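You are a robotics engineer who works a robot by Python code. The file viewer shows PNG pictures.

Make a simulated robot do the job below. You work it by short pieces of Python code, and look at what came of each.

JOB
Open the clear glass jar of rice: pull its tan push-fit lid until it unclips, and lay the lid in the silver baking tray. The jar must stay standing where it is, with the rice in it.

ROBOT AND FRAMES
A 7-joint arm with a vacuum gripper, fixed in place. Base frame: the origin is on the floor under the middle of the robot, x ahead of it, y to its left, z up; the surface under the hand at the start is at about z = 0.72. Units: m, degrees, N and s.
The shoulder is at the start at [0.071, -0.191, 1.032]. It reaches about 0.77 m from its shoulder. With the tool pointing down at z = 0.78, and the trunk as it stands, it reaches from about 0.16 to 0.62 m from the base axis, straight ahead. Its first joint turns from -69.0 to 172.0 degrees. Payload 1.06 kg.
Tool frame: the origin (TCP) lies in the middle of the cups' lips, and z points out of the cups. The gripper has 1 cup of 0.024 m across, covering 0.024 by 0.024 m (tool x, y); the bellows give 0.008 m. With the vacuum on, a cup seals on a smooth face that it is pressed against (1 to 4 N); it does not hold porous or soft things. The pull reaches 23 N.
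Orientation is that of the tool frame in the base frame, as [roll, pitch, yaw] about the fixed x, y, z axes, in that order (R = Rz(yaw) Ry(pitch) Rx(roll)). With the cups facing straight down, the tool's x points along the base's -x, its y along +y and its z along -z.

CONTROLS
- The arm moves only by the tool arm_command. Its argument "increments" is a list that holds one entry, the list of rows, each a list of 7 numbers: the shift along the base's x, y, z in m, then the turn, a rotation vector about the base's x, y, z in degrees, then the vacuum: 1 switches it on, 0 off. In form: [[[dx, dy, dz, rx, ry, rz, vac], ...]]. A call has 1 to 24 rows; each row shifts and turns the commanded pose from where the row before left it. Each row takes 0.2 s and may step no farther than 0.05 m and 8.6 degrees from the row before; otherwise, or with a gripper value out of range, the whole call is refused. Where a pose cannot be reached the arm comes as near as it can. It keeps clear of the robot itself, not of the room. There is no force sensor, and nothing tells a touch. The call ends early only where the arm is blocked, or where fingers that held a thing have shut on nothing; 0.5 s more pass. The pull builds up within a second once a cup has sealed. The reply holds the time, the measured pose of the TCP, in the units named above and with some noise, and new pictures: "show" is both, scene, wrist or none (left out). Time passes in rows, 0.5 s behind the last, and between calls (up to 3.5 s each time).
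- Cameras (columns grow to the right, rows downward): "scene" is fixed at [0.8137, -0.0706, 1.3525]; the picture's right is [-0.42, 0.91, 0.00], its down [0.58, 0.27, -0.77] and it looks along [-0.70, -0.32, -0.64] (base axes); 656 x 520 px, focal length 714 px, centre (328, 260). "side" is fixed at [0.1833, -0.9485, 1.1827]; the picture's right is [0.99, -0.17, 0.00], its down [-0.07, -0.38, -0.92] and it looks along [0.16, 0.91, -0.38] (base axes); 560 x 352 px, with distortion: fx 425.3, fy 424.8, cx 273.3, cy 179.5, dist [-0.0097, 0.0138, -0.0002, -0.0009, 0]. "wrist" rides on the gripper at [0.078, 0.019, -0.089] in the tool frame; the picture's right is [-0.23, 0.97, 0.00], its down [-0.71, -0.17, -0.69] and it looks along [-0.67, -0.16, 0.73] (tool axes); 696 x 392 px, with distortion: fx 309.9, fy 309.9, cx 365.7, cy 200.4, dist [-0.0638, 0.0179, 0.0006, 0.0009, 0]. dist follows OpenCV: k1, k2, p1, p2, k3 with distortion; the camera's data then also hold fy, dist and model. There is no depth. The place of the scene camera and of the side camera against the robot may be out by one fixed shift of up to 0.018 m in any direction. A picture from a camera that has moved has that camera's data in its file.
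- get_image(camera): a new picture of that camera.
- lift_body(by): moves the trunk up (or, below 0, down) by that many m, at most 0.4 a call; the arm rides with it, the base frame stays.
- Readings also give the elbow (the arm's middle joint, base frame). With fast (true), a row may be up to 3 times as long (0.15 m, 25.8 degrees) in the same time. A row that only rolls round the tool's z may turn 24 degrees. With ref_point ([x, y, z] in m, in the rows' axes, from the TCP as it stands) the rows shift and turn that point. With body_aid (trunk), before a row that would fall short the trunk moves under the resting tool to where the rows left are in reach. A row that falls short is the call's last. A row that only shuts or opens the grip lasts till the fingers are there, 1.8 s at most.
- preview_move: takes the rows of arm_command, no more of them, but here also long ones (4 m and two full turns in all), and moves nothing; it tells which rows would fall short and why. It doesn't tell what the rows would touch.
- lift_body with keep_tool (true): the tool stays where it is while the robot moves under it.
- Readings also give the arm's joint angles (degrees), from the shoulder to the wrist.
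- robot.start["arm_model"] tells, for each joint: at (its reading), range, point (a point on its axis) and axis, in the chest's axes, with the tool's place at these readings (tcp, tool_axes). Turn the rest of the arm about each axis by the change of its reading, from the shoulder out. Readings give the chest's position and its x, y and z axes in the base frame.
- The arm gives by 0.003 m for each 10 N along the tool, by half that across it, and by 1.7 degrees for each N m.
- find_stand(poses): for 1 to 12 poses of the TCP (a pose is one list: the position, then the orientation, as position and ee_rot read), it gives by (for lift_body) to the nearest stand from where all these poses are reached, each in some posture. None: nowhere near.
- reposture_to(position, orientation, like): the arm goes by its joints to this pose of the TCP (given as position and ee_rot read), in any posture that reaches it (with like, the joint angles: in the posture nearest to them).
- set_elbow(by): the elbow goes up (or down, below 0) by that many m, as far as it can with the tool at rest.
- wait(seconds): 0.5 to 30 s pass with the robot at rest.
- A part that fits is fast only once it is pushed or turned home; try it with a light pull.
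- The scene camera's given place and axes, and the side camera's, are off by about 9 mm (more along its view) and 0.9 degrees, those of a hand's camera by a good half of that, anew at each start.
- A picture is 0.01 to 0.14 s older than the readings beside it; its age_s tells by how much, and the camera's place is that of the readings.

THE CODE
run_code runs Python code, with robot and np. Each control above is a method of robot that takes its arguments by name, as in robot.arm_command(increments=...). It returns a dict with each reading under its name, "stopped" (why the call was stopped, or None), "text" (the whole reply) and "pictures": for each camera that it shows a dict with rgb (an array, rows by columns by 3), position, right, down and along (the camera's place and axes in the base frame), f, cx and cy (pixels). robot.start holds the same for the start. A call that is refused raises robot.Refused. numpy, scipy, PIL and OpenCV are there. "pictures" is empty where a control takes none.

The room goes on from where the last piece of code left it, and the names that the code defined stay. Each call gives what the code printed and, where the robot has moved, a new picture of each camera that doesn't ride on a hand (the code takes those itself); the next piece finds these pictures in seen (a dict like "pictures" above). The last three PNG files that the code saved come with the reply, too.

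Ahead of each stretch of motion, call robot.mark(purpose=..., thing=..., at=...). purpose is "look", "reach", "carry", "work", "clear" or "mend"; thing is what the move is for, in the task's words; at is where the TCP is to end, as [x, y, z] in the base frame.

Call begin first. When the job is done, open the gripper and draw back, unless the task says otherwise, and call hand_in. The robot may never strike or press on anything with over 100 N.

Request:
begin()

```text
The code runs in /workdir/runs/start0.
t: 0.0
position: [0.2813, -0.1877, 1.05]
ee_rot: [179.9, 0.0, -179.9]
joint angles: [26.9, 129.7, 31.6, 123.9, -44.1, 85.6, -134.9]
elbow: [0.111, -0.4149, 1.2347]
trunk travel left (down, up): [-0.327, 0.166]
chest position: [0.0535, 0.0005, 1.0419]
chest axes: [[0.8544, 0.0002, -0.5196], [-0.0002, 1.0, 0.0], [0.5196, 0.0001, 0.8544]]
at 0 s; pictures: scene, side
```

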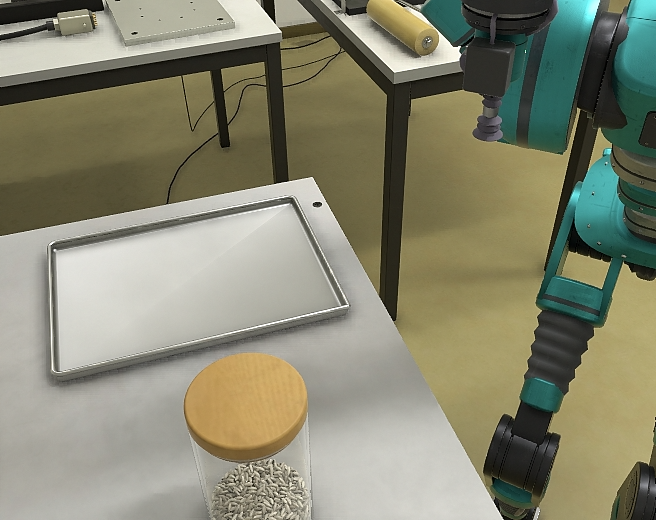

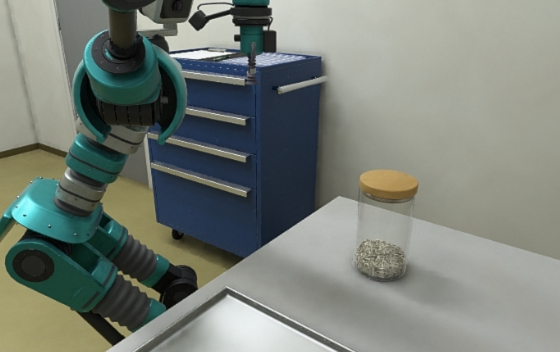

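```python
from PIL import Image
import cv2
print(robot.start.keys())
print(robot.start['arm_model'])
P={}
for c in ['scene','side','wrist']:
    r=robot.get_image(camera=c)
    p=r['pictures'][c]; P[c]=p
    print(c,{k:v for k,v in p.items() if k!='rgb'})
    im=Image.fromarray(p['rgb']); im.resize((im.width*2,im.height*2),Image.LANCZOS).save(c+'.png')
print(r['text'])
```

```text
dict_keys(['stopped', 'text', 't', 'position', 'ee_rot', 'joint angles', 'elbow', 'trunk travel left (down, up)', 'chest position', 'chest axes', 'pictures', 'arm_model'])
{'at': [26.86, 129.71, 31.6, 123.86, -44.06, 85.55, -134.88], 'range': [[-66.0, 170.0], [-23.0, 147.0], [-147.0, 147.0], [2.0, 144.0], [-164.0, 164.0], [-115.0, 115.0], [-172.0, 172.0]], 'point': [[0.02, -0.1244, 0.0], [0.02, -0.1914, 0.0], [-0.0061, -0.261, 0.0516], [-0.0505, -0.4138, 0.1933], [0.009, -0.3638, 0.2456], [0.0943, -0.1882, 0.2807], [0.1229, -0.1881, 0.2337]], 'axis': [[0.0, -1.0, 0.0], [-0.8921, 0.0, -0.4518], [-0.2886, -0.7693, 0.57], [-0.7635, 0.5442, 0.3478], [0.6406, 0.7066, 0.3006], [-0.6058, 0.7056, -0.3677], [0.5201, 0.0015, -0.8541]], 'slides': [False, False, False, False, False, False, False], 'tcp': [0.1894, -0.1879, 0.1244], 'tool_axes': [[-0.8541, -0.0001, -0.5201], [-0.0009, 1.0, 0.0013], [0.5201, 0.0015, -0.8541]]}
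scene {'position': array([ 0.8137, -0.0706,  1.3525]), 'right': array([-0.4181,  0.9084,  0.    ]), 'down': array([ 0.578 ,  0.266 , -0.7714]), 'along': array([-0.7008, -0.3225, -0.6363]), 'f': 714.3, 'cx': 328.0, 'cy': 260.0, 'age_s': 0.034}
side {'position': array([ 0.1833, -0.9485,  1.1827]), 'right': array([ 0.9854, -0.1705,  0.    ]), 'down': array([-0.0653, -0.3776, -0.9237]), 'along': array([ 0.1575,  0.9101, -0.3832]), 'f': 425.3, 'cx': 273.3, 'cy': 179.5, 'fy': 424.8, 'dist': array([-0.0097,  0.0138, -0.0002, -0.0009,  0.    ]), 'model': 'radial', 'age_s': 0.051}
wrist {'position': array([ 0.202 , -0.168 ,  1.1401]), 'right': array([0.2344, 0.9721, 0.003 ]), 'down': array([ 0.707 , -0.1727,  0.6858]), 'along': array([ 0.6672, -0.1586, -0.7279]), 'f': 309.9, 'cx': 365.7, 'cy': 200.4, 'fy': 309.9, 'dist': array([-0.0638,  0.0179,  0.0006,  0.0009,  0.    ]), 'model': 'radial', 'age_s': 0.036}
taken
at 0 s; pictures: scene.png, side.png, wrist.png
```

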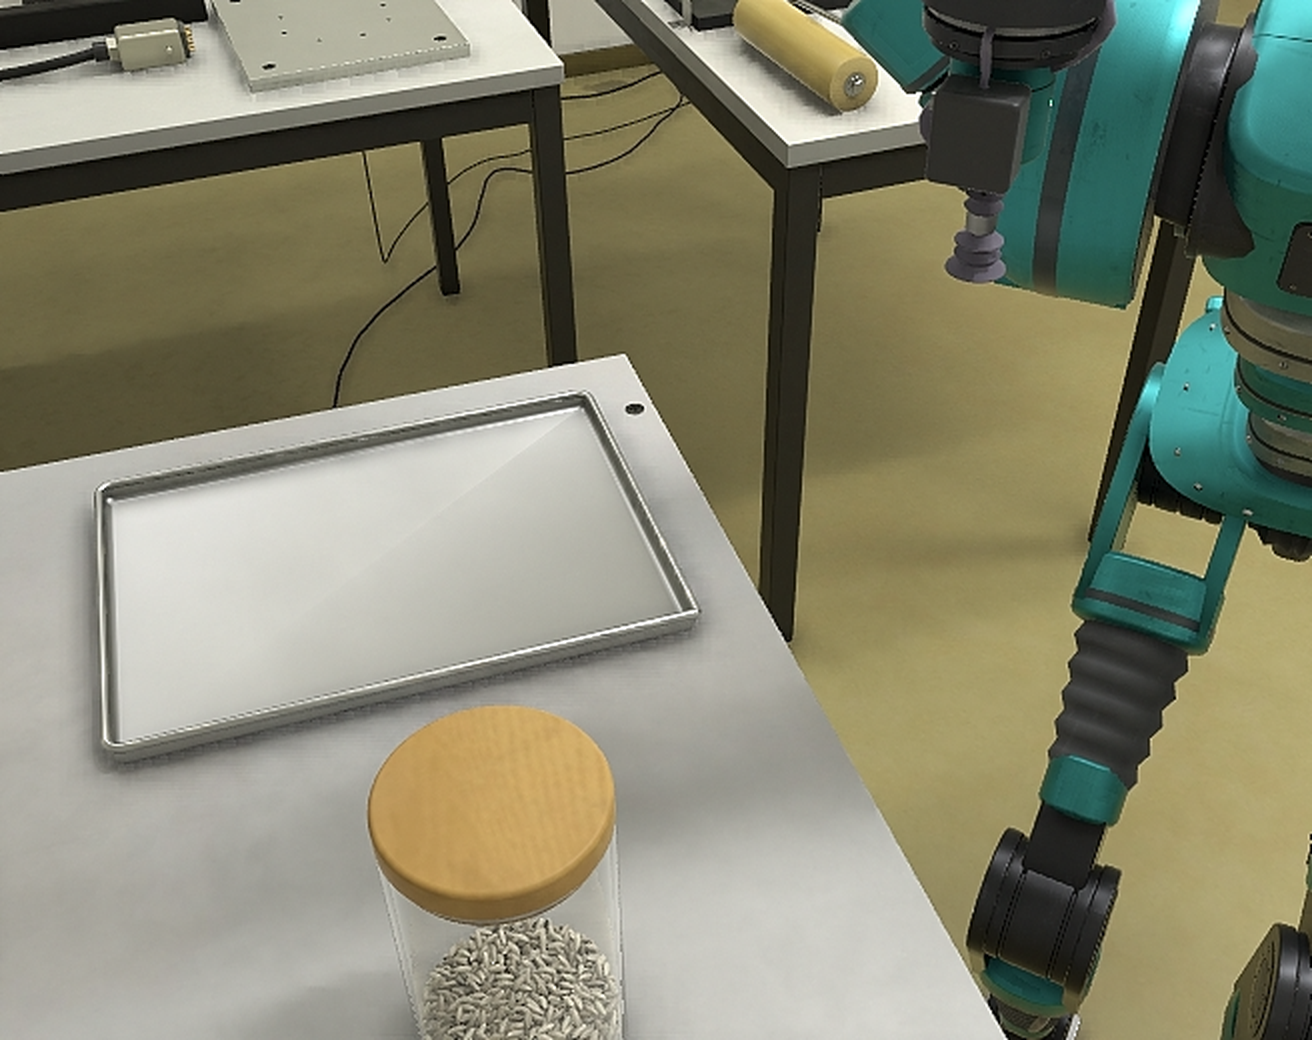

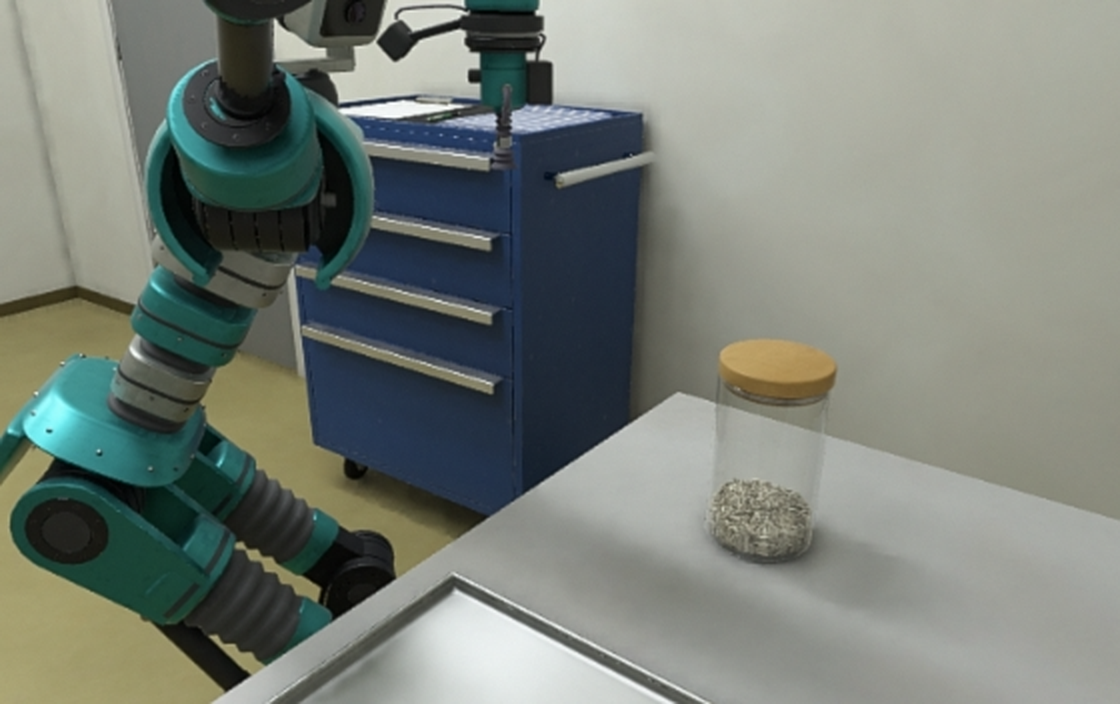

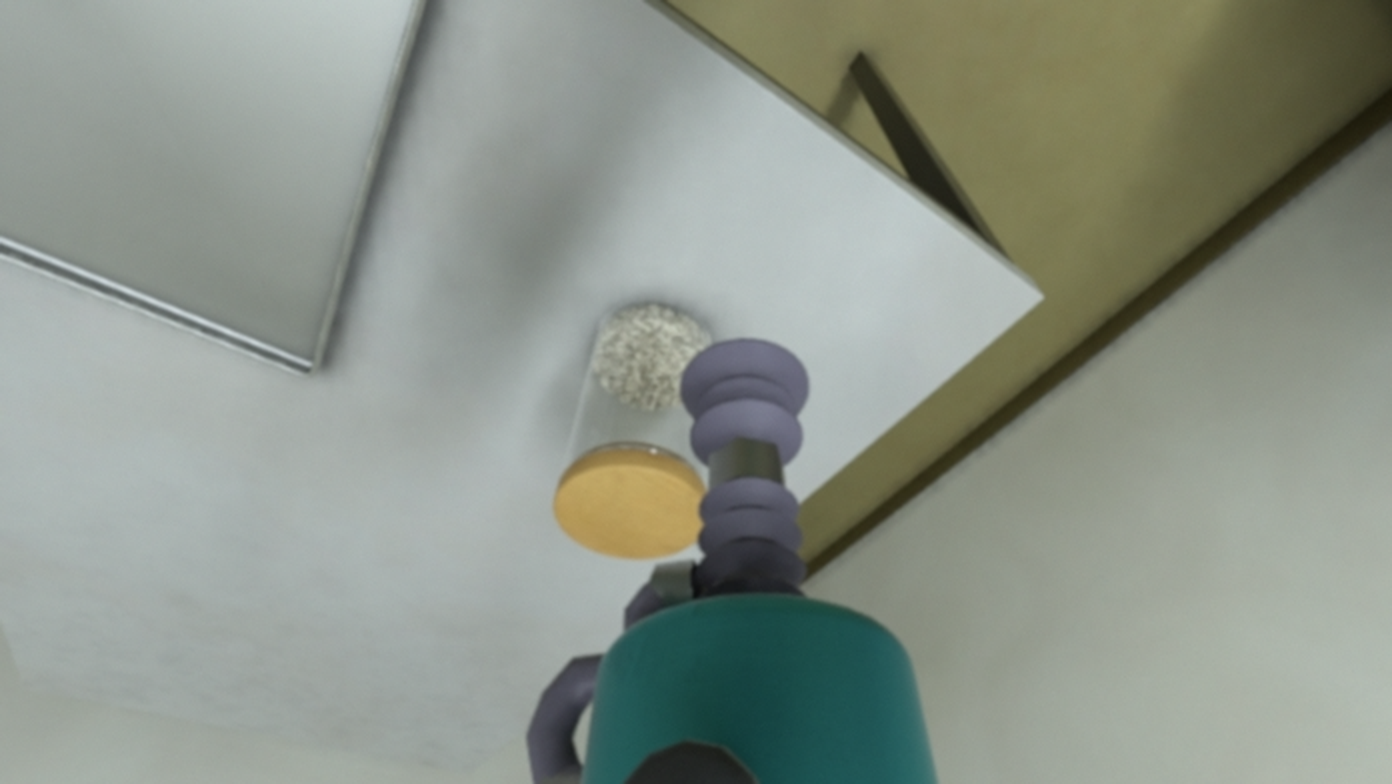

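```python
def K(p): return np.array([[p['f'],0,p['cx']],[0,p.get('fy',p['f']),p['cy']],[0,0,1.]])
def Rm(p): return np.array([p['right'],p['down'],p['along']])
def ray(p,uv):
    d=p.get('dist',np.zeros(5))
    x=cv2.undistortPoints(np.array([[uv]],float),K(p),np.array(d,float))[0,0]
    v=Rm(p).T@np.array([x[0],x[1],1]); return v/np.linalg.norm(v)
def proj(p,X):
    X=np.atleast_2d(X).astype(float); Xc=(X-p['position'])@Rm(p).T
    return cv2.projectPoints(Xc,np.zeros(3),np.zeros(3),K(p),np.array(p.get('dist',np.zeros(5)),float))[0][:,0]
def onz(p,uv,z):
    v=ray(p,uv); return p['position']+v*(z-p['position'][2])/v[2]
def tri(obs):
    A=np.zeros((3,3));b=np.zeros(3)
    for p,uv in obs:
        v=ray(p,uv);M=np.eye(3)-np.outer(v,v);A+=M;b+=M@p['position']
    X=np.linalg.solve(A,b); return X,[np.round(proj(p,X)[0]-uv,1) for p,uv in obs]
def crop(p,box,s,name):
    im=Image.fromarray(p['rgb']).crop(box); im=im.resize((im.width*s,im.height*s),Image.BICUBIC); im.save(name); return im
np.set_printoptions(precision=4,suppress=True)
print(tri([(P['scene'],(246,401)),(P['side'],(389,180)),(P['wrist'],(316,255))]))
print(tri([(P['scene'],(246,401)),(P['side'],(389,180))]))
for c in P: print(c,proj(P[c],robot.start['position']))
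print('tray corner',tri([(P['scene'],(349,305)),(P['side'],(227,287))]))
print('tray corner',tri([(P['scene'],(52,375)),(P['wrist'],(158,186))]))
print('table corner',tri([(P['side'],(339,196)),(P['wrist'],(521,148))]))
for uv in [(349,305),(52,375),(48,243),(295,196)]: print(onz(P['scene'],uv,0.735))
crop(P['scene'],(170,335,330,520),6,'a.png');crop(P['side'],(335,155,445,295),8,'b.png');crop(P['wrist'],(260,135,420,295),6,'c.png')
```

```text
(array([ 0.5014, -0.2979,  0.8951]), [array([-11.,  -4.]), array([-1.4, -0.9]), array([ 5.7, -3.4])])
(array([ 0.5034, -0.2907,  0.8921]), [array([-4.3,  3. ]), array([-2.2, -1. ])])
scene [[465.5947 135.0676]]
side [[254.7041  83.7222]]
wrist [[363.5783 194.4803]]
tray corner (array([ 0.2039, -0.3266,  0.7273]), [array([-3.4,  3.5]), array([-2.8, -2.2])])
tray corner (array([ 0.4488, -0.5902,  0.7375]), [array([-4.1, -5.2]), array([ 4.4, -2. ])])
table corner (array([0.526 , 0.012 , 0.7221]), [array([ 1.2, -1. ]), array([-0.5, -2.5])])
[ 0.2036 -0.3222  0.735 ]
[ 0.4514 -0.5827  0.735 ]
[ 0.2634 -0.755   0.735 ]
[ 0.0154 -0.4933  0.735 ]
at 0 s; pictures: a.png, b.png, c.png
```

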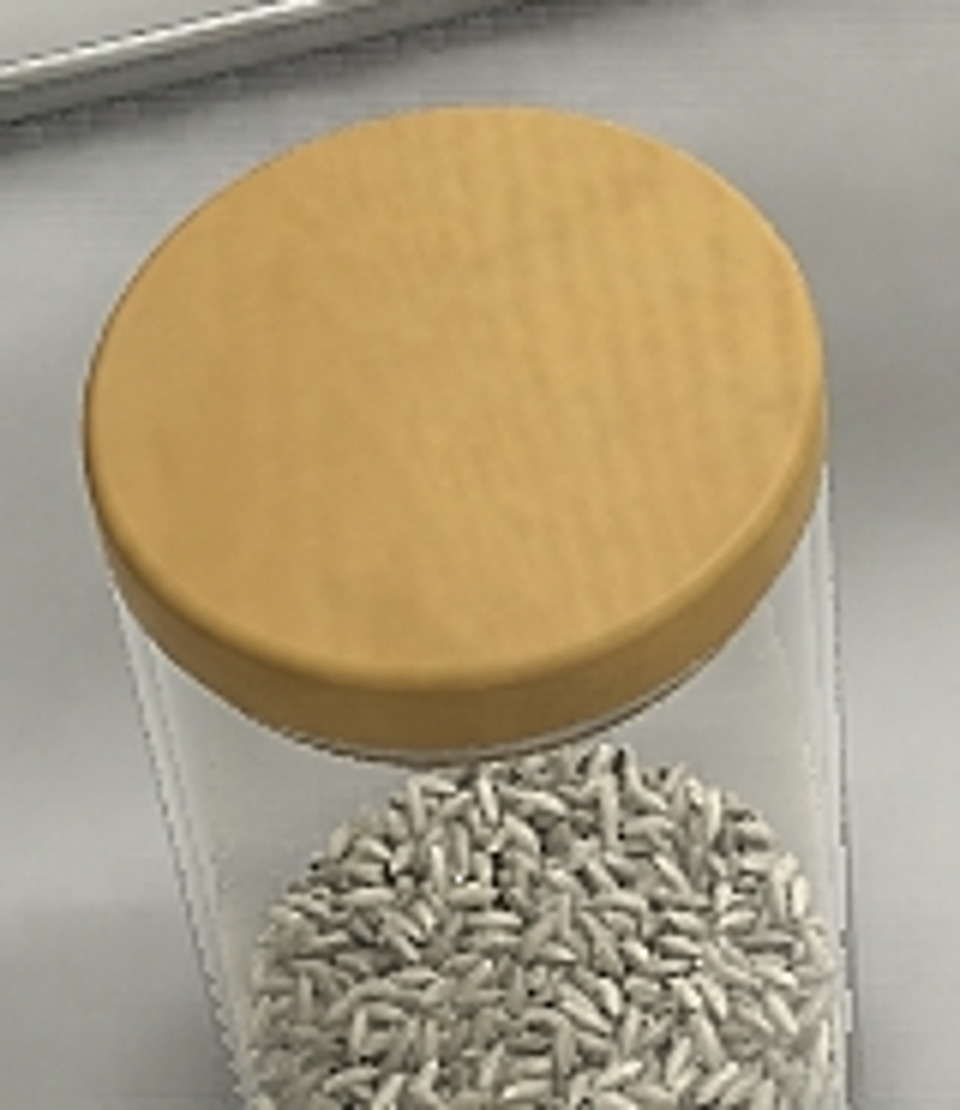

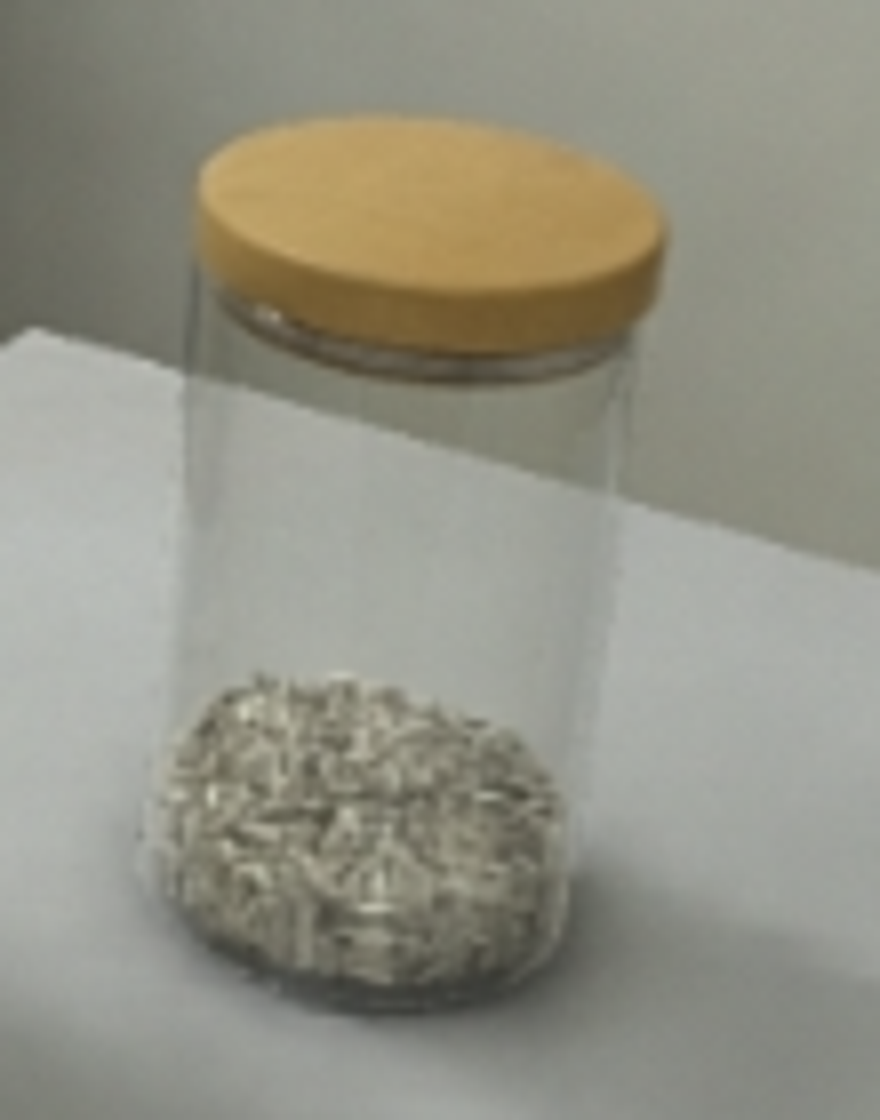

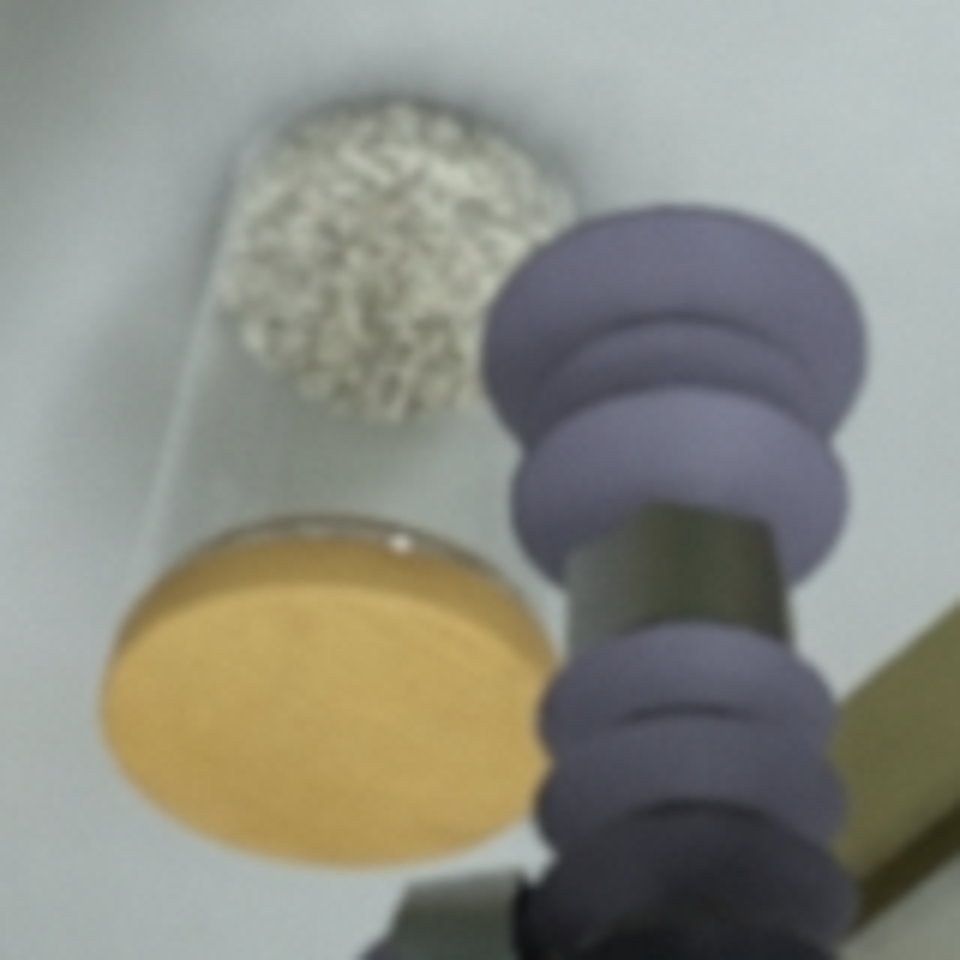

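```python
def tiles(lst,name,h=20,s=10,cols=4):
    ims=[]
    for p,(u,v) in lst:
        im=np.array(Image.fromarray(p['rgb']).crop((u-h,v-h,u+h+1,v+h+1)).resize(((2*h+1)*s,)*2,Image.BICUBIC))
        c=h*s+s//2
        for k in range(-h,h+1,5):
            cv2.line(im,(c+k*s,0),(c+k*s,8),(255,0,0),1);cv2.line(im,(0,c+k*s),(8,c+k*s),(255,0,0),1)
        cv2.drawMarker(im,(c,c),(255,0,0),cv2.MARKER_CROSS,14,1)
        cv2.putText(im,str((u,v)),(12,28),0,0.6,(255,0,0),1)
        ims.append(im)
    while len(ims)%cols: ims.append(np.zeros_like(ims[0]))
    Image.fromarray(np.vstack([np.hstack(ims[i:i+cols]) for i in range(0,len(ims),cols)])).save(name)
tiles([(P['scene'],(487,132)),(P['side'],(251,82)),(P['scene'],(347,305)),(P['side'],(227,288)),(P['scene'],(54,373)),(P['wrist'],(156,185)),(P['side'],(339,196)),(P['wrist'],(521,148))],'a.png',s=9)
```

```text
at 0 s; pictures: a.png
```

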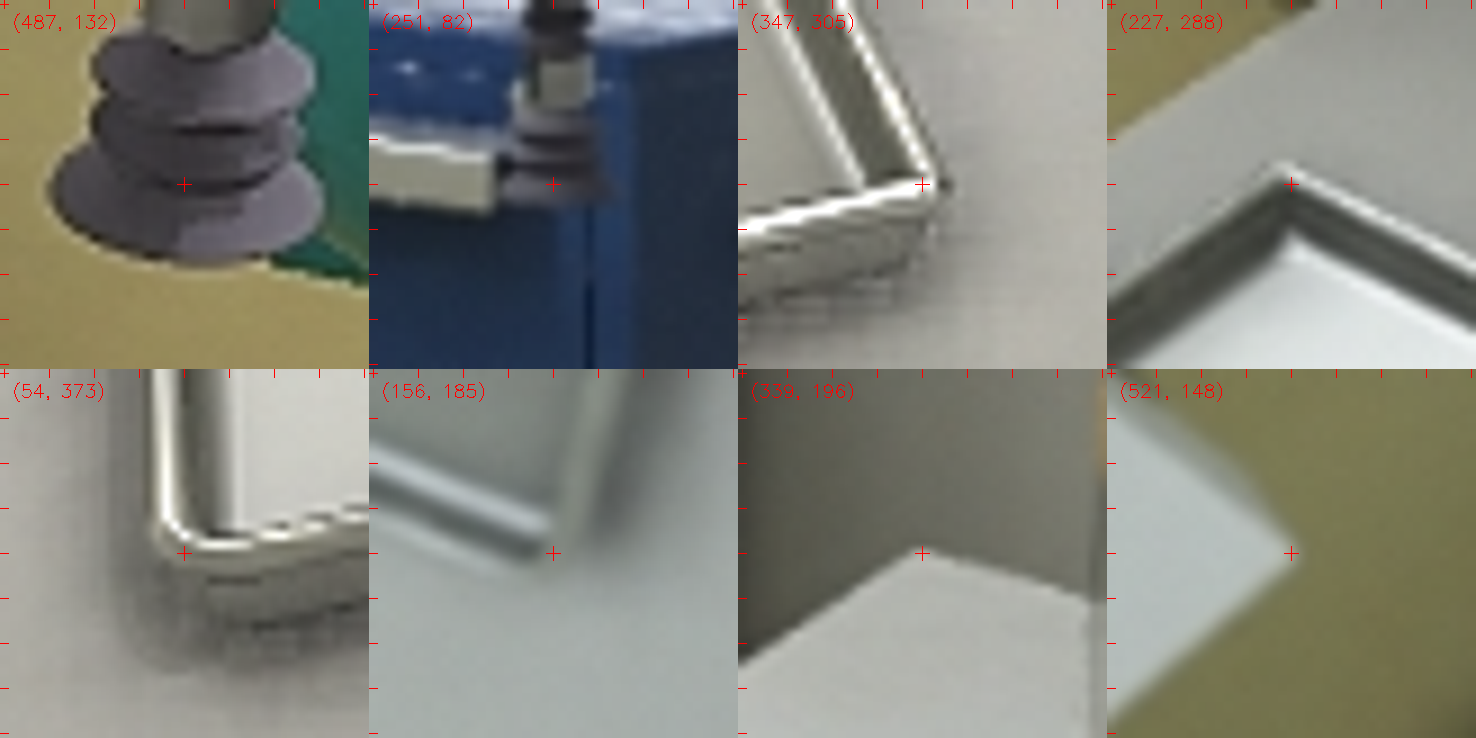

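```python
from scipy.optimize import least_squares
from scipy.spatial.transform import Rotation as Rot
from scipy.spatial import ConvexHull
from scipy import ndimage as ndi
def lid_edge(p,seed,thr=None):
    im=p['rgb'].astype(float)
    s=4
    big=cv2.resize(im,None,fx=s,fy=s,interpolation=cv2.INTER_CUBIC)
    f=ndi.gaussian_filter(big[...,0]-big[...,2],2)
    m=(f>(thr or 50))&(ndi.gaussian_filter(big[...,0]-big[...,1],2)>8)
    l,n=ndi.label(m); m=ndi.binary_fill_holes(l==l[int(seed[1]*s),int(seed[0]*s)])
    c=max(cv2.findContours(m.astype(np.uint8),cv2.RETR_EXTERNAL,cv2.CHAIN_APPROX_NONE)[0],key=len)
    h=cv2.convexHull(c)
    pts=np.array([q for q in c[:,0] if abs(cv2.pointPolygonTest(h,(float(q[0]),float(q[1])),True))<3])
    pts=pts[np.linspace(0,len(pts)-1,50).astype(int)]
    return (pts+0.5)/s-0.5
th=np.linspace(0,2*np.pi,90,endpoint=False)
def circ(c,r): return np.c_[c[0]+r*np.cos(th),c[1]+r*np.sin(th),np.full_like(th,c[2])]
def lid_sil(p,L):
    c=np.array(L[:3]);r=L[3];t=L[4]
    return proj(p,np.vstack([circ(c,r-0.0015),circ(c-[0,0,0.0015],r),circ(c-[0,0,t],r)]))
def sil_res(p,L,pts):
    eq=ConvexHull(lid_sil(p,L)).equations
    return (pts@eq[:,:2].T+eq[:,2]).max(1)
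def adj(p,d,shift=np.zeros(3)):
    q=dict(p);R=Rm(p);U,_,Vt=np.linalg.svd(R);R=U@Vt
    q['position']=p['position']+R.T@d[:3]+shift
    R2=Rot.from_rotvec(d[3:6]).as_matrix()@R
    q['right'],q['down'],q['along']=R2; return q
def cam(c,p,x):
    i={'scene':0,'side':6,'wrist':12}[c]
    return adj(p,x[i:i+6],x[18:21] if c!='wrist' else np.zeros(3))
T0=np.array(robot.start['position'])
lidobs=[('scene',P['scene'],lid_edge(P['scene'],(246,401))),('side',P['side'],lid_edge(P['side'],(389,180),55)),('wrist',P['wrist'],lid_edge(P['wrist'],(316,255),45))]
cupobs=[('scene',P['scene'],T0,(487.2,132.6),30.6),('side',P['side'],T0,(251.2,82.8),None),('wrist',P['wrist'],T0,(372,193.3),64)]
ptobs=[[('scene',P['scene'],(347.3,305)),('side',P['side'],(226.3,286.3))],[('scene',P['scene'],(52.5,371.5)),('wrist',P['wrist'],(157,184))],[('side',P['side'],(338.7,195)),('wrist',P['wrist'],(522.3,148))]]
def res(x):
    r=[]
    for i,k in [(0,1),(6,1),(12,0.55)]:
        r+=list(x[i:i+3]/(k*np.array([.004,.004,.007])))+list(x[i+3:i+6]/(k*np.radians(0.55)))
    r+=list(x[18:21]/0.008)
    L=x[21:26]
    for c,p,pts in lidobs: r+=list(np.tanh(sil_res(cam(c,p,x),L,pts)/20)*20/2.0)
    for c,p,T,uv,w in cupobs:
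        q=cam(c,p,x); e=proj(q,circ(T,0.012)); r+=list(((e.max(0)+e.min(0))/2-uv)/0.7)
        if w: r.append((np.ptp(e[:,0])-w)/1.0)
    for j,o in enumerate(ptobs):
        for c,p,uv in o: r+=list((proj(cam(c,p,x),x[26+3*j:29+3*j])[0]-uv)/1.0)
    r.append((x[34]-0.72)/0.005); r.append((x[28]-x[31])/0.001)
    return np.array(r)
x0=np.r_[np.zeros(21),0.5,-0.3,0.895,0.05,0.016,0.204,-0.326,0.73,0.449,-0.59,0.735,0.526,0.012,0.72]
def solve(x0):
    s=least_squares(res,x0,x_scale=0.01,diff_step=None)
    sd=np.sqrt(np.diag(np.linalg.inv(s.jac.T@s.jac)))
    x=s.x
    print('cost',s.cost);print(x[:18].reshape(3,6),x[18:21]);print('lid',x[21:26],sd[21:26]);print(x[26:].reshape(-1,3),sd[26:])
    return x
X=solve(x0)
q=cam('scene',P['scene'],X)
C=np.array([onz(q,uv,X[28]) for uv in [(347.3,305),(52.5,371.5),(49,243),(294,197)]]);print(C,C.mean(0))
print(robot.preview_move(increments=[[[X[21]-T0[0],X[22]-T0[1],0.93-T0[2],0,0,0,0],[0,0,-0.04,0,0,0,1],[0,0,0.06,0,0,0,1],[C.mean(0)[0]-X[21],C.mean(0)[1]-X[22],-0.1,0,0,0,1],[0,0,-0.1,0,0,0,1]]])['text'])
```

```text
cost 17.15732970342508
[[-0.0046 -0.0023  0.0015  0.0104  0.0009 -0.0124]
 [ 0.0003  0.0002  0.005  -0.0005 -0.0013  0.0031]
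 [-0.0034  0.0002  0.0041 -0.0042 -0.0027  0.004 ]] [ 0.0031 -0.0142  0.0026]
lid [ 0.5063 -0.309   0.8974  0.0497  0.0132] [0.002  0.0016 0.0017 0.0005 0.0011]
[[ 0.2124 -0.343   0.7297]
 [ 0.4516 -0.6092  0.7298]
 [ 0.5306  0.0126  0.7191]] [0.0021 0.0023 0.0032 0.0028 0.004  0.0032 0.0036 0.0034 0.0036]
[[ 0.2122 -0.3428  0.7297]
 [ 0.4508 -0.6107  0.7297]
 [ 0.2651 -0.7771  0.7297]
 [ 0.0267 -0.5102  0.7297]] [ 0.2387 -0.5602  0.7297]
would fall short: row 4, 5 (row 4: joint 7 at its end (1 is at the shoulder); short by 0.203 m and 0.0 degrees; another posture of the arm reaches the last pose; with body_aid the robot looks for a place from which the rows are in reach)
at 0 s; pictures: scene, side
```

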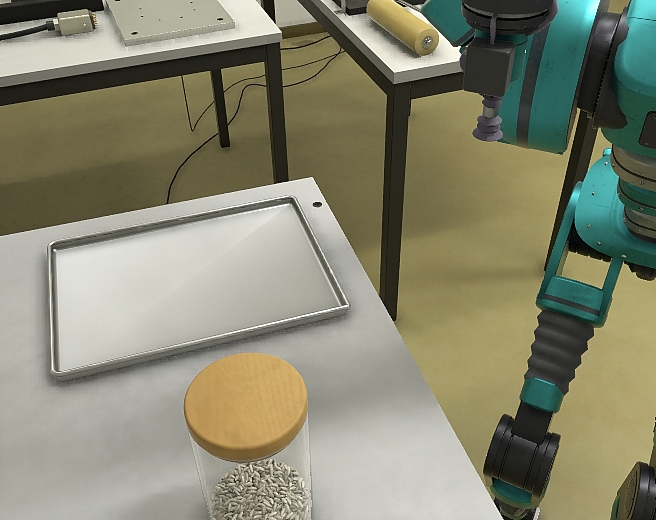

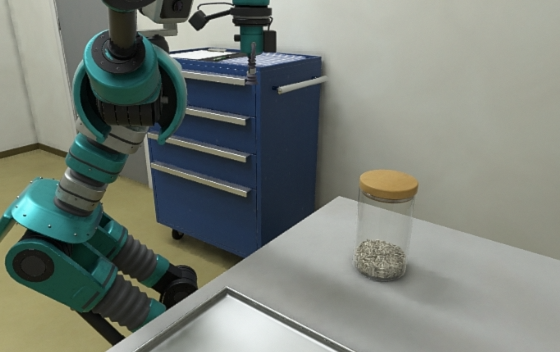

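```python
tc=C.mean(0)
for y1,y2 in [(0,-30),(0,-45),(0,-60),(-20,-40),(-30,-30),(-45,0),(-60,0),(0,45)]:
    print(y1,y2,robot.preview_move(increments=[[[X[21]-T0[0],X[22]-T0[1],0.93-T0[2],0,0,y1,0],[0,0,-0.04,0,0,0,1],[0,0,0.06,0,0,0,1],[tc[0]-X[21],tc[1]-X[22],-0.1,0,0,y2,1],[0,0,-0.11,0,0,0,1],[0,0,0.12,0,0,0,0]]])['text'])
```

```text
0 -30 would fall short: row 5, 6 (row 5: joint 1, 7 at its end (1 is at the shoulder); short by 0.109 m and 0.0 degrees; another posture of the arm reaches the last pose; with body_aid the robot looks for a place from which the rows are in reach)
0 -45 every row is in reach
0 -60 every row is in reach
-20 -40 every row is in reach
-30 -30 every row is in reach
-45 0 every row is in reach
-60 0 every row is in reach
0 45 would fall short: row 4, 5, 6 (row 4: joint 7 at its end (1 is at the shoulder); short by 0.303 m and 36.0 degrees; another posture of the arm reaches the last pose; with body_aid the robot looks for a place from which the rows are in reach)
at 0 s; pictures: scene, side
```

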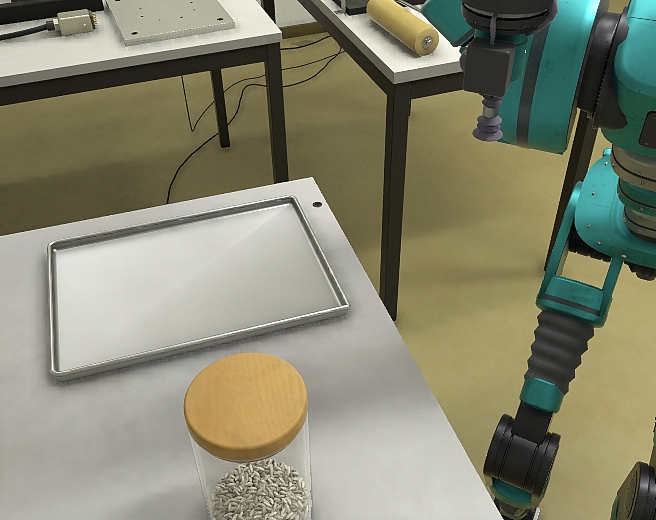

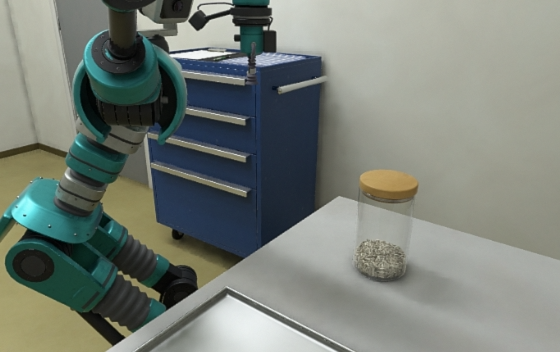

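```python
def bez(pts,n):
    pts=np.array(pts,float); u=np.linspace(0,1,400)
    from math import comb
    k=len(pts)-1
    B=sum(comb(k,i)*((1-u)**(k-i)*u**i)[:,None]*pts[i] for i in range(k+1))
    s=np.r_[0,np.cumsum(np.linalg.norm(np.diff(B,axis=0),axis=1))];s/=s[-1]
    t=np.linspace(0,1,n+1);e=0.85*(3*t**2-2*t**3)+0.15*t
    return np.c_[[np.interp(e,s,B[:,i]) for i in range(3)]].T,e
def rows(pts,n,yaw,vac):
    W,e=bez(pts,n)
    return [[*map(float,d),0.,0.,float(yaw*de),vac] for d,de in zip(np.diff(W,axis=0),np.diff(e))]
H=np.array([X[21],X[22],0.922])
R1=rows([T0,H+[-0.02,0.01,0.07],H],11,-25,0)
print(np.linalg.norm(np.array(R1)[:,:3],axis=1).max(), robot.preview_move(increments=[R1])['text'])
robot.mark(purpose='reach',thing='tan push-fit lid',at=[float(X[21]),float(X[22]),float(X[23])])
r1=robot.arm_command(increments=[R1],show='both')
print(r1['text'])
P1={c:robot.get_image(camera=c)['pictures'][c] for c in ['scene','side','wrist']}
crop(P1['scene'],(150,290,350,520),5,'a.png');crop(P1['side'],(335,125,445,295),6,'b.png');crop(P1['wrist'],(0,0,696,392),2,'c.png')
for c in P1: print(c,proj(cam(c,P1[c],X),r1['position']))
```

```text
0.03798491080012172 every row is in reach
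t: 2.6
position: [0.5051, -0.3079, 0.9235]
ee_rot: [-179.9, 0.2, 155.0]
joint angles: [-12.7, 135.5, 25.8, 79.4, -52.7, 72.2, -144.5]
elbow: [0.2465, -0.395, 1.176]
joints allow a turn about the tool's z of: [320.0, -30.0]
trunk travel left (down, up): [-0.327, 0.166]
chest position: [0.0536, 0.0006, 1.0419]
chest axes: [[0.8544, -0.0001, -0.5196], [0.0, 1.0, -0.0001], [0.5196, 0.0, 0.8544]]
scene [[244.2501 374.7474]]
side [[388.544  164.9629]]
wrist [[374.7858 196.4514]]
at 3 s; pictures: scene, side, a.png, b.png, c.png
```

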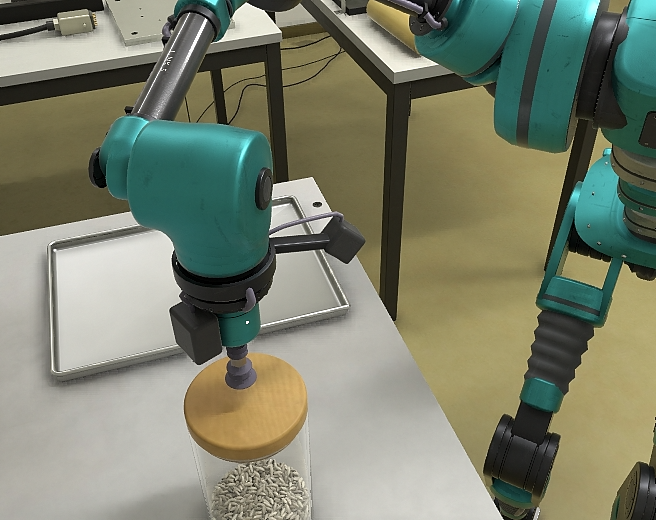

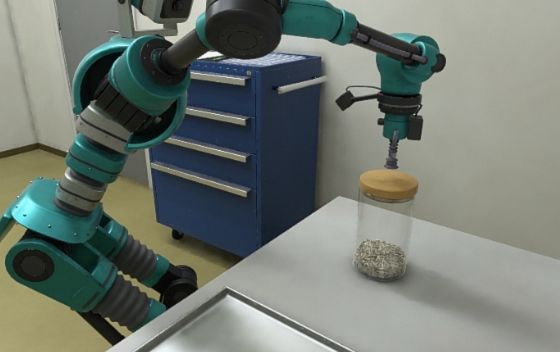

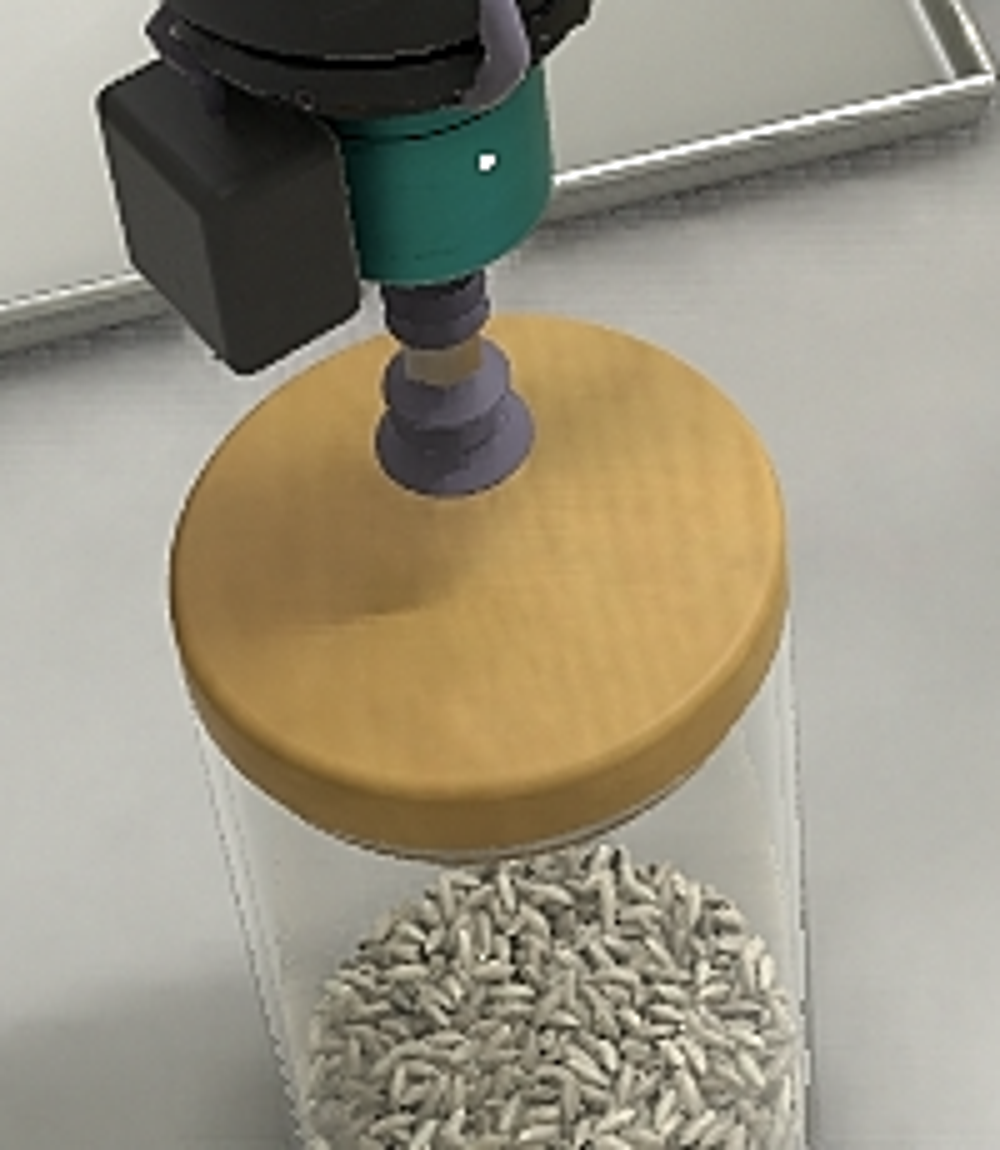

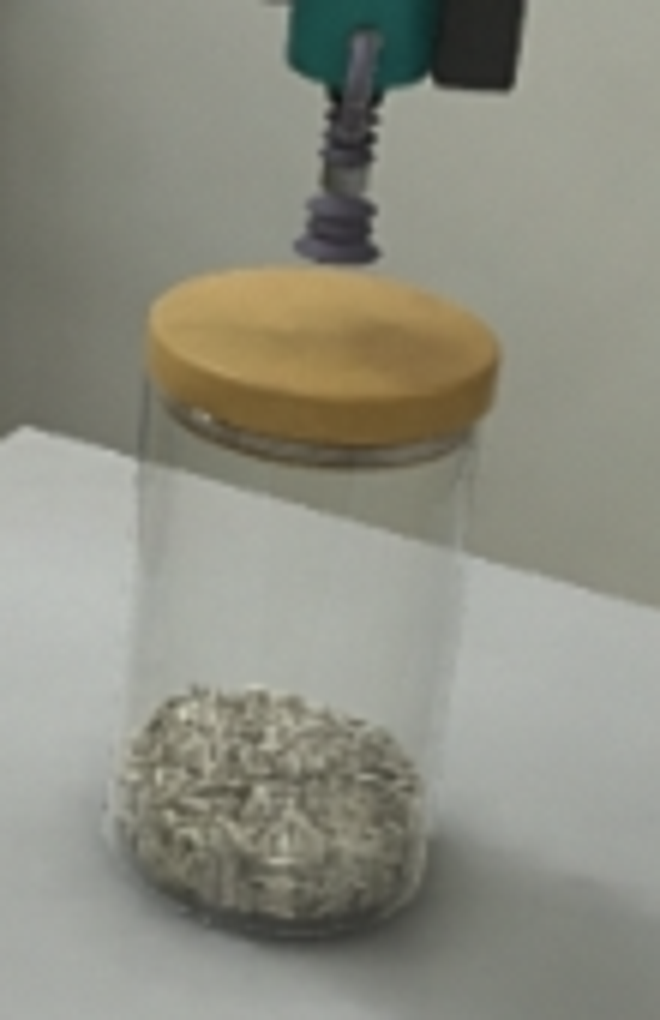

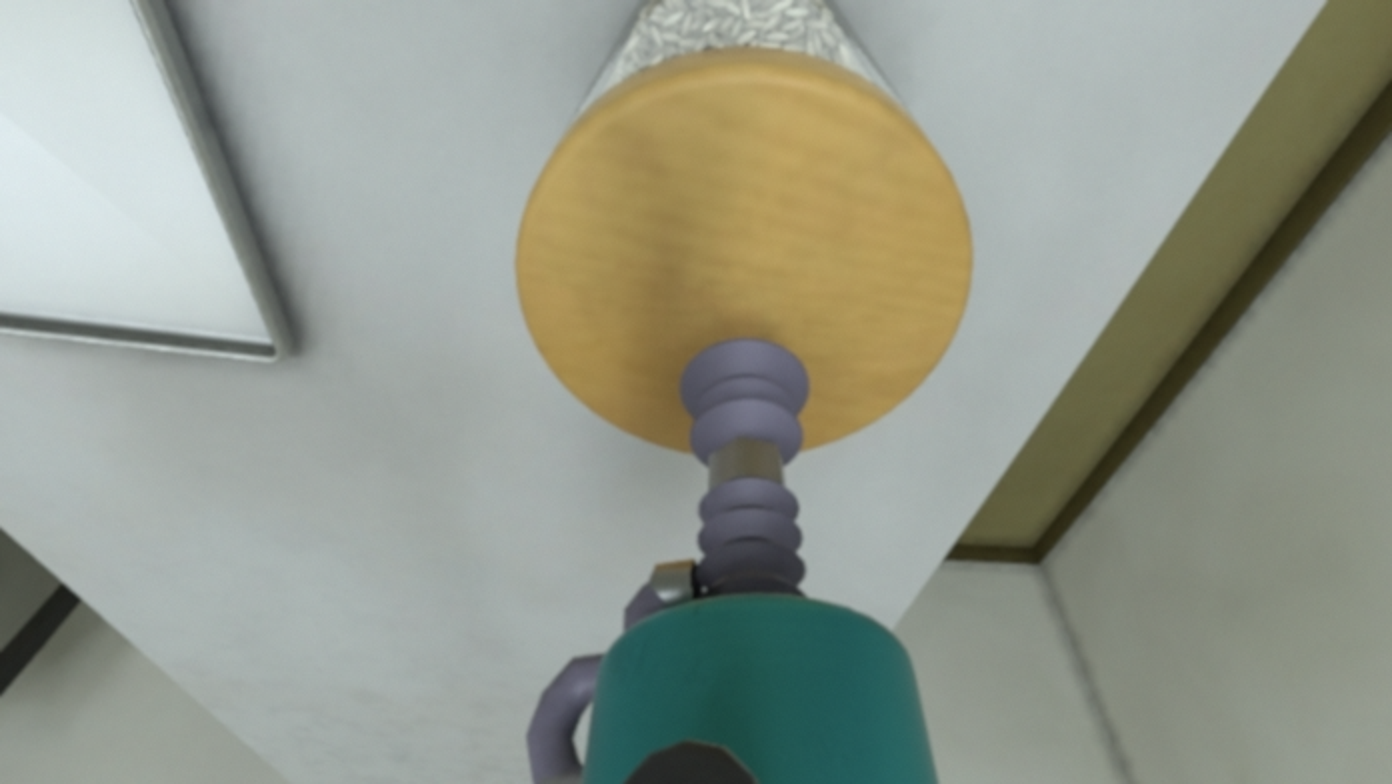

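```python
g=robot.get_image(camera='wrist'); print({k:v for k,v in g.items() if k!='pictures'})
# TCP from wrist camera pose
off=Rm(P['wrist'])@(T0-P['wrist']['position'])
def tcp_of(p): return p['position']+Rm(p).T@off
print(tcp_of(r1['pictures']['wrist']),r1['position'],tcp_of(P1['wrist']),tcp_of(g['pictures']['wrist']))
T1=tcp_of(P1['wrist'])
lidobs.append(('wrist',P1['wrist'],lid_edge(P1['wrist'],(370,120),45)))
cupobs+=[('scene',P1['scene'],T1,(240.5,377.1),32),('side',P1['side'],T1,(390.8,165.8),14.4)]
ptobs[1].append(('wrist',P1['wrist'],(141,178)))
X=solve(X)
print(np.round(res(X)[-32:],1))
```

```text
{'stopped': None, 'text': 'taken', 'taken': ''}
[ 0.5048 -0.3091  0.9222] [0.5051, -0.3079, 0.9235] [ 0.5048 -0.3091  0.9222] [ 0.5048 -0.3091  0.9222]
cost 22.244094247148062
[[-0.0046 -0.0024  0.0052  0.007   0.0036 -0.0116]
 [ 0.0007 -0.0005  0.008  -0.0019 -0.0014  0.0003]
 [-0.0035  0.0007  0.003  -0.0087 -0.0033  0.0025]] [ 0.0017 -0.0116  0.0007]
lid [ 0.5038 -0.3081  0.8975  0.0493  0.0131] [0.0004 0.0004 0.0007 0.0003 0.0009]
[[ 0.2117 -0.3428  0.7322]
 [ 0.4498 -0.6072  0.7322]
 [ 0.5283  0.0132  0.7198]] [0.0017 0.0019 0.002  0.0011 0.0023 0.002  0.0031 0.0027 0.0033]
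[ 0.   0.2  0.8 -0.2 -1.3  0.9  0.5 -0.5  0.3 -1.2  0.2 -0.  -1.3 -0.8
  0.3 -0.1 -0.   0.  -0.  -0.   0.2  0.6 -1.3  1.8  0.1 -1.1 -0.2  0.2
  0.   0.2 -0.  -0. ]
at 3 s; pictures: none, as the robot has not moved
```

```python
G=np.array([0.5038,-0.3082,0.8932])
robot.mark(purpose='reach',thing='tan push-fit lid',at=G.tolist())
r2=robot.arm_command(increments=[rows([[0.5053,-0.309,0.9223],G],6,0,1)],show='both')
print(r2['text'])
P2={c:robot.get_image(camera=c)['pictures'][c] for c in ['scene','side','wrist']}
crop(P2['scene'],(150,290,350,520),5,'a.png');crop(P2['side'],(335,125,445,295),6,'b.png');crop(P2['wrist'],(0,0,696,392),2,'c.png')
```

```text
t: 4.2
position: [0.5037, -0.3082, 0.8991]
ee_rot: [-179.9, 0.3, 155.1]
joint angles: [-15.2, 135.0, 25.4, 80.5, -53.7, 68.7, -143.7]
elbow: [0.2505, -0.3966, 1.1671]
joints allow a turn about the tool's z of: [320.0, -30.0]
trunk travel left (down, up): [-0.327, 0.166]
chest position: [0.0525, 0.0007, 1.0414]
chest axes: [[0.8549, -0.0001, -0.5188], [0.0, 1.0, -0.0002], [0.5188, 0.0002, 0.8549]]
at 4 s; pictures: scene, side, a.png, b.png, c.png
```

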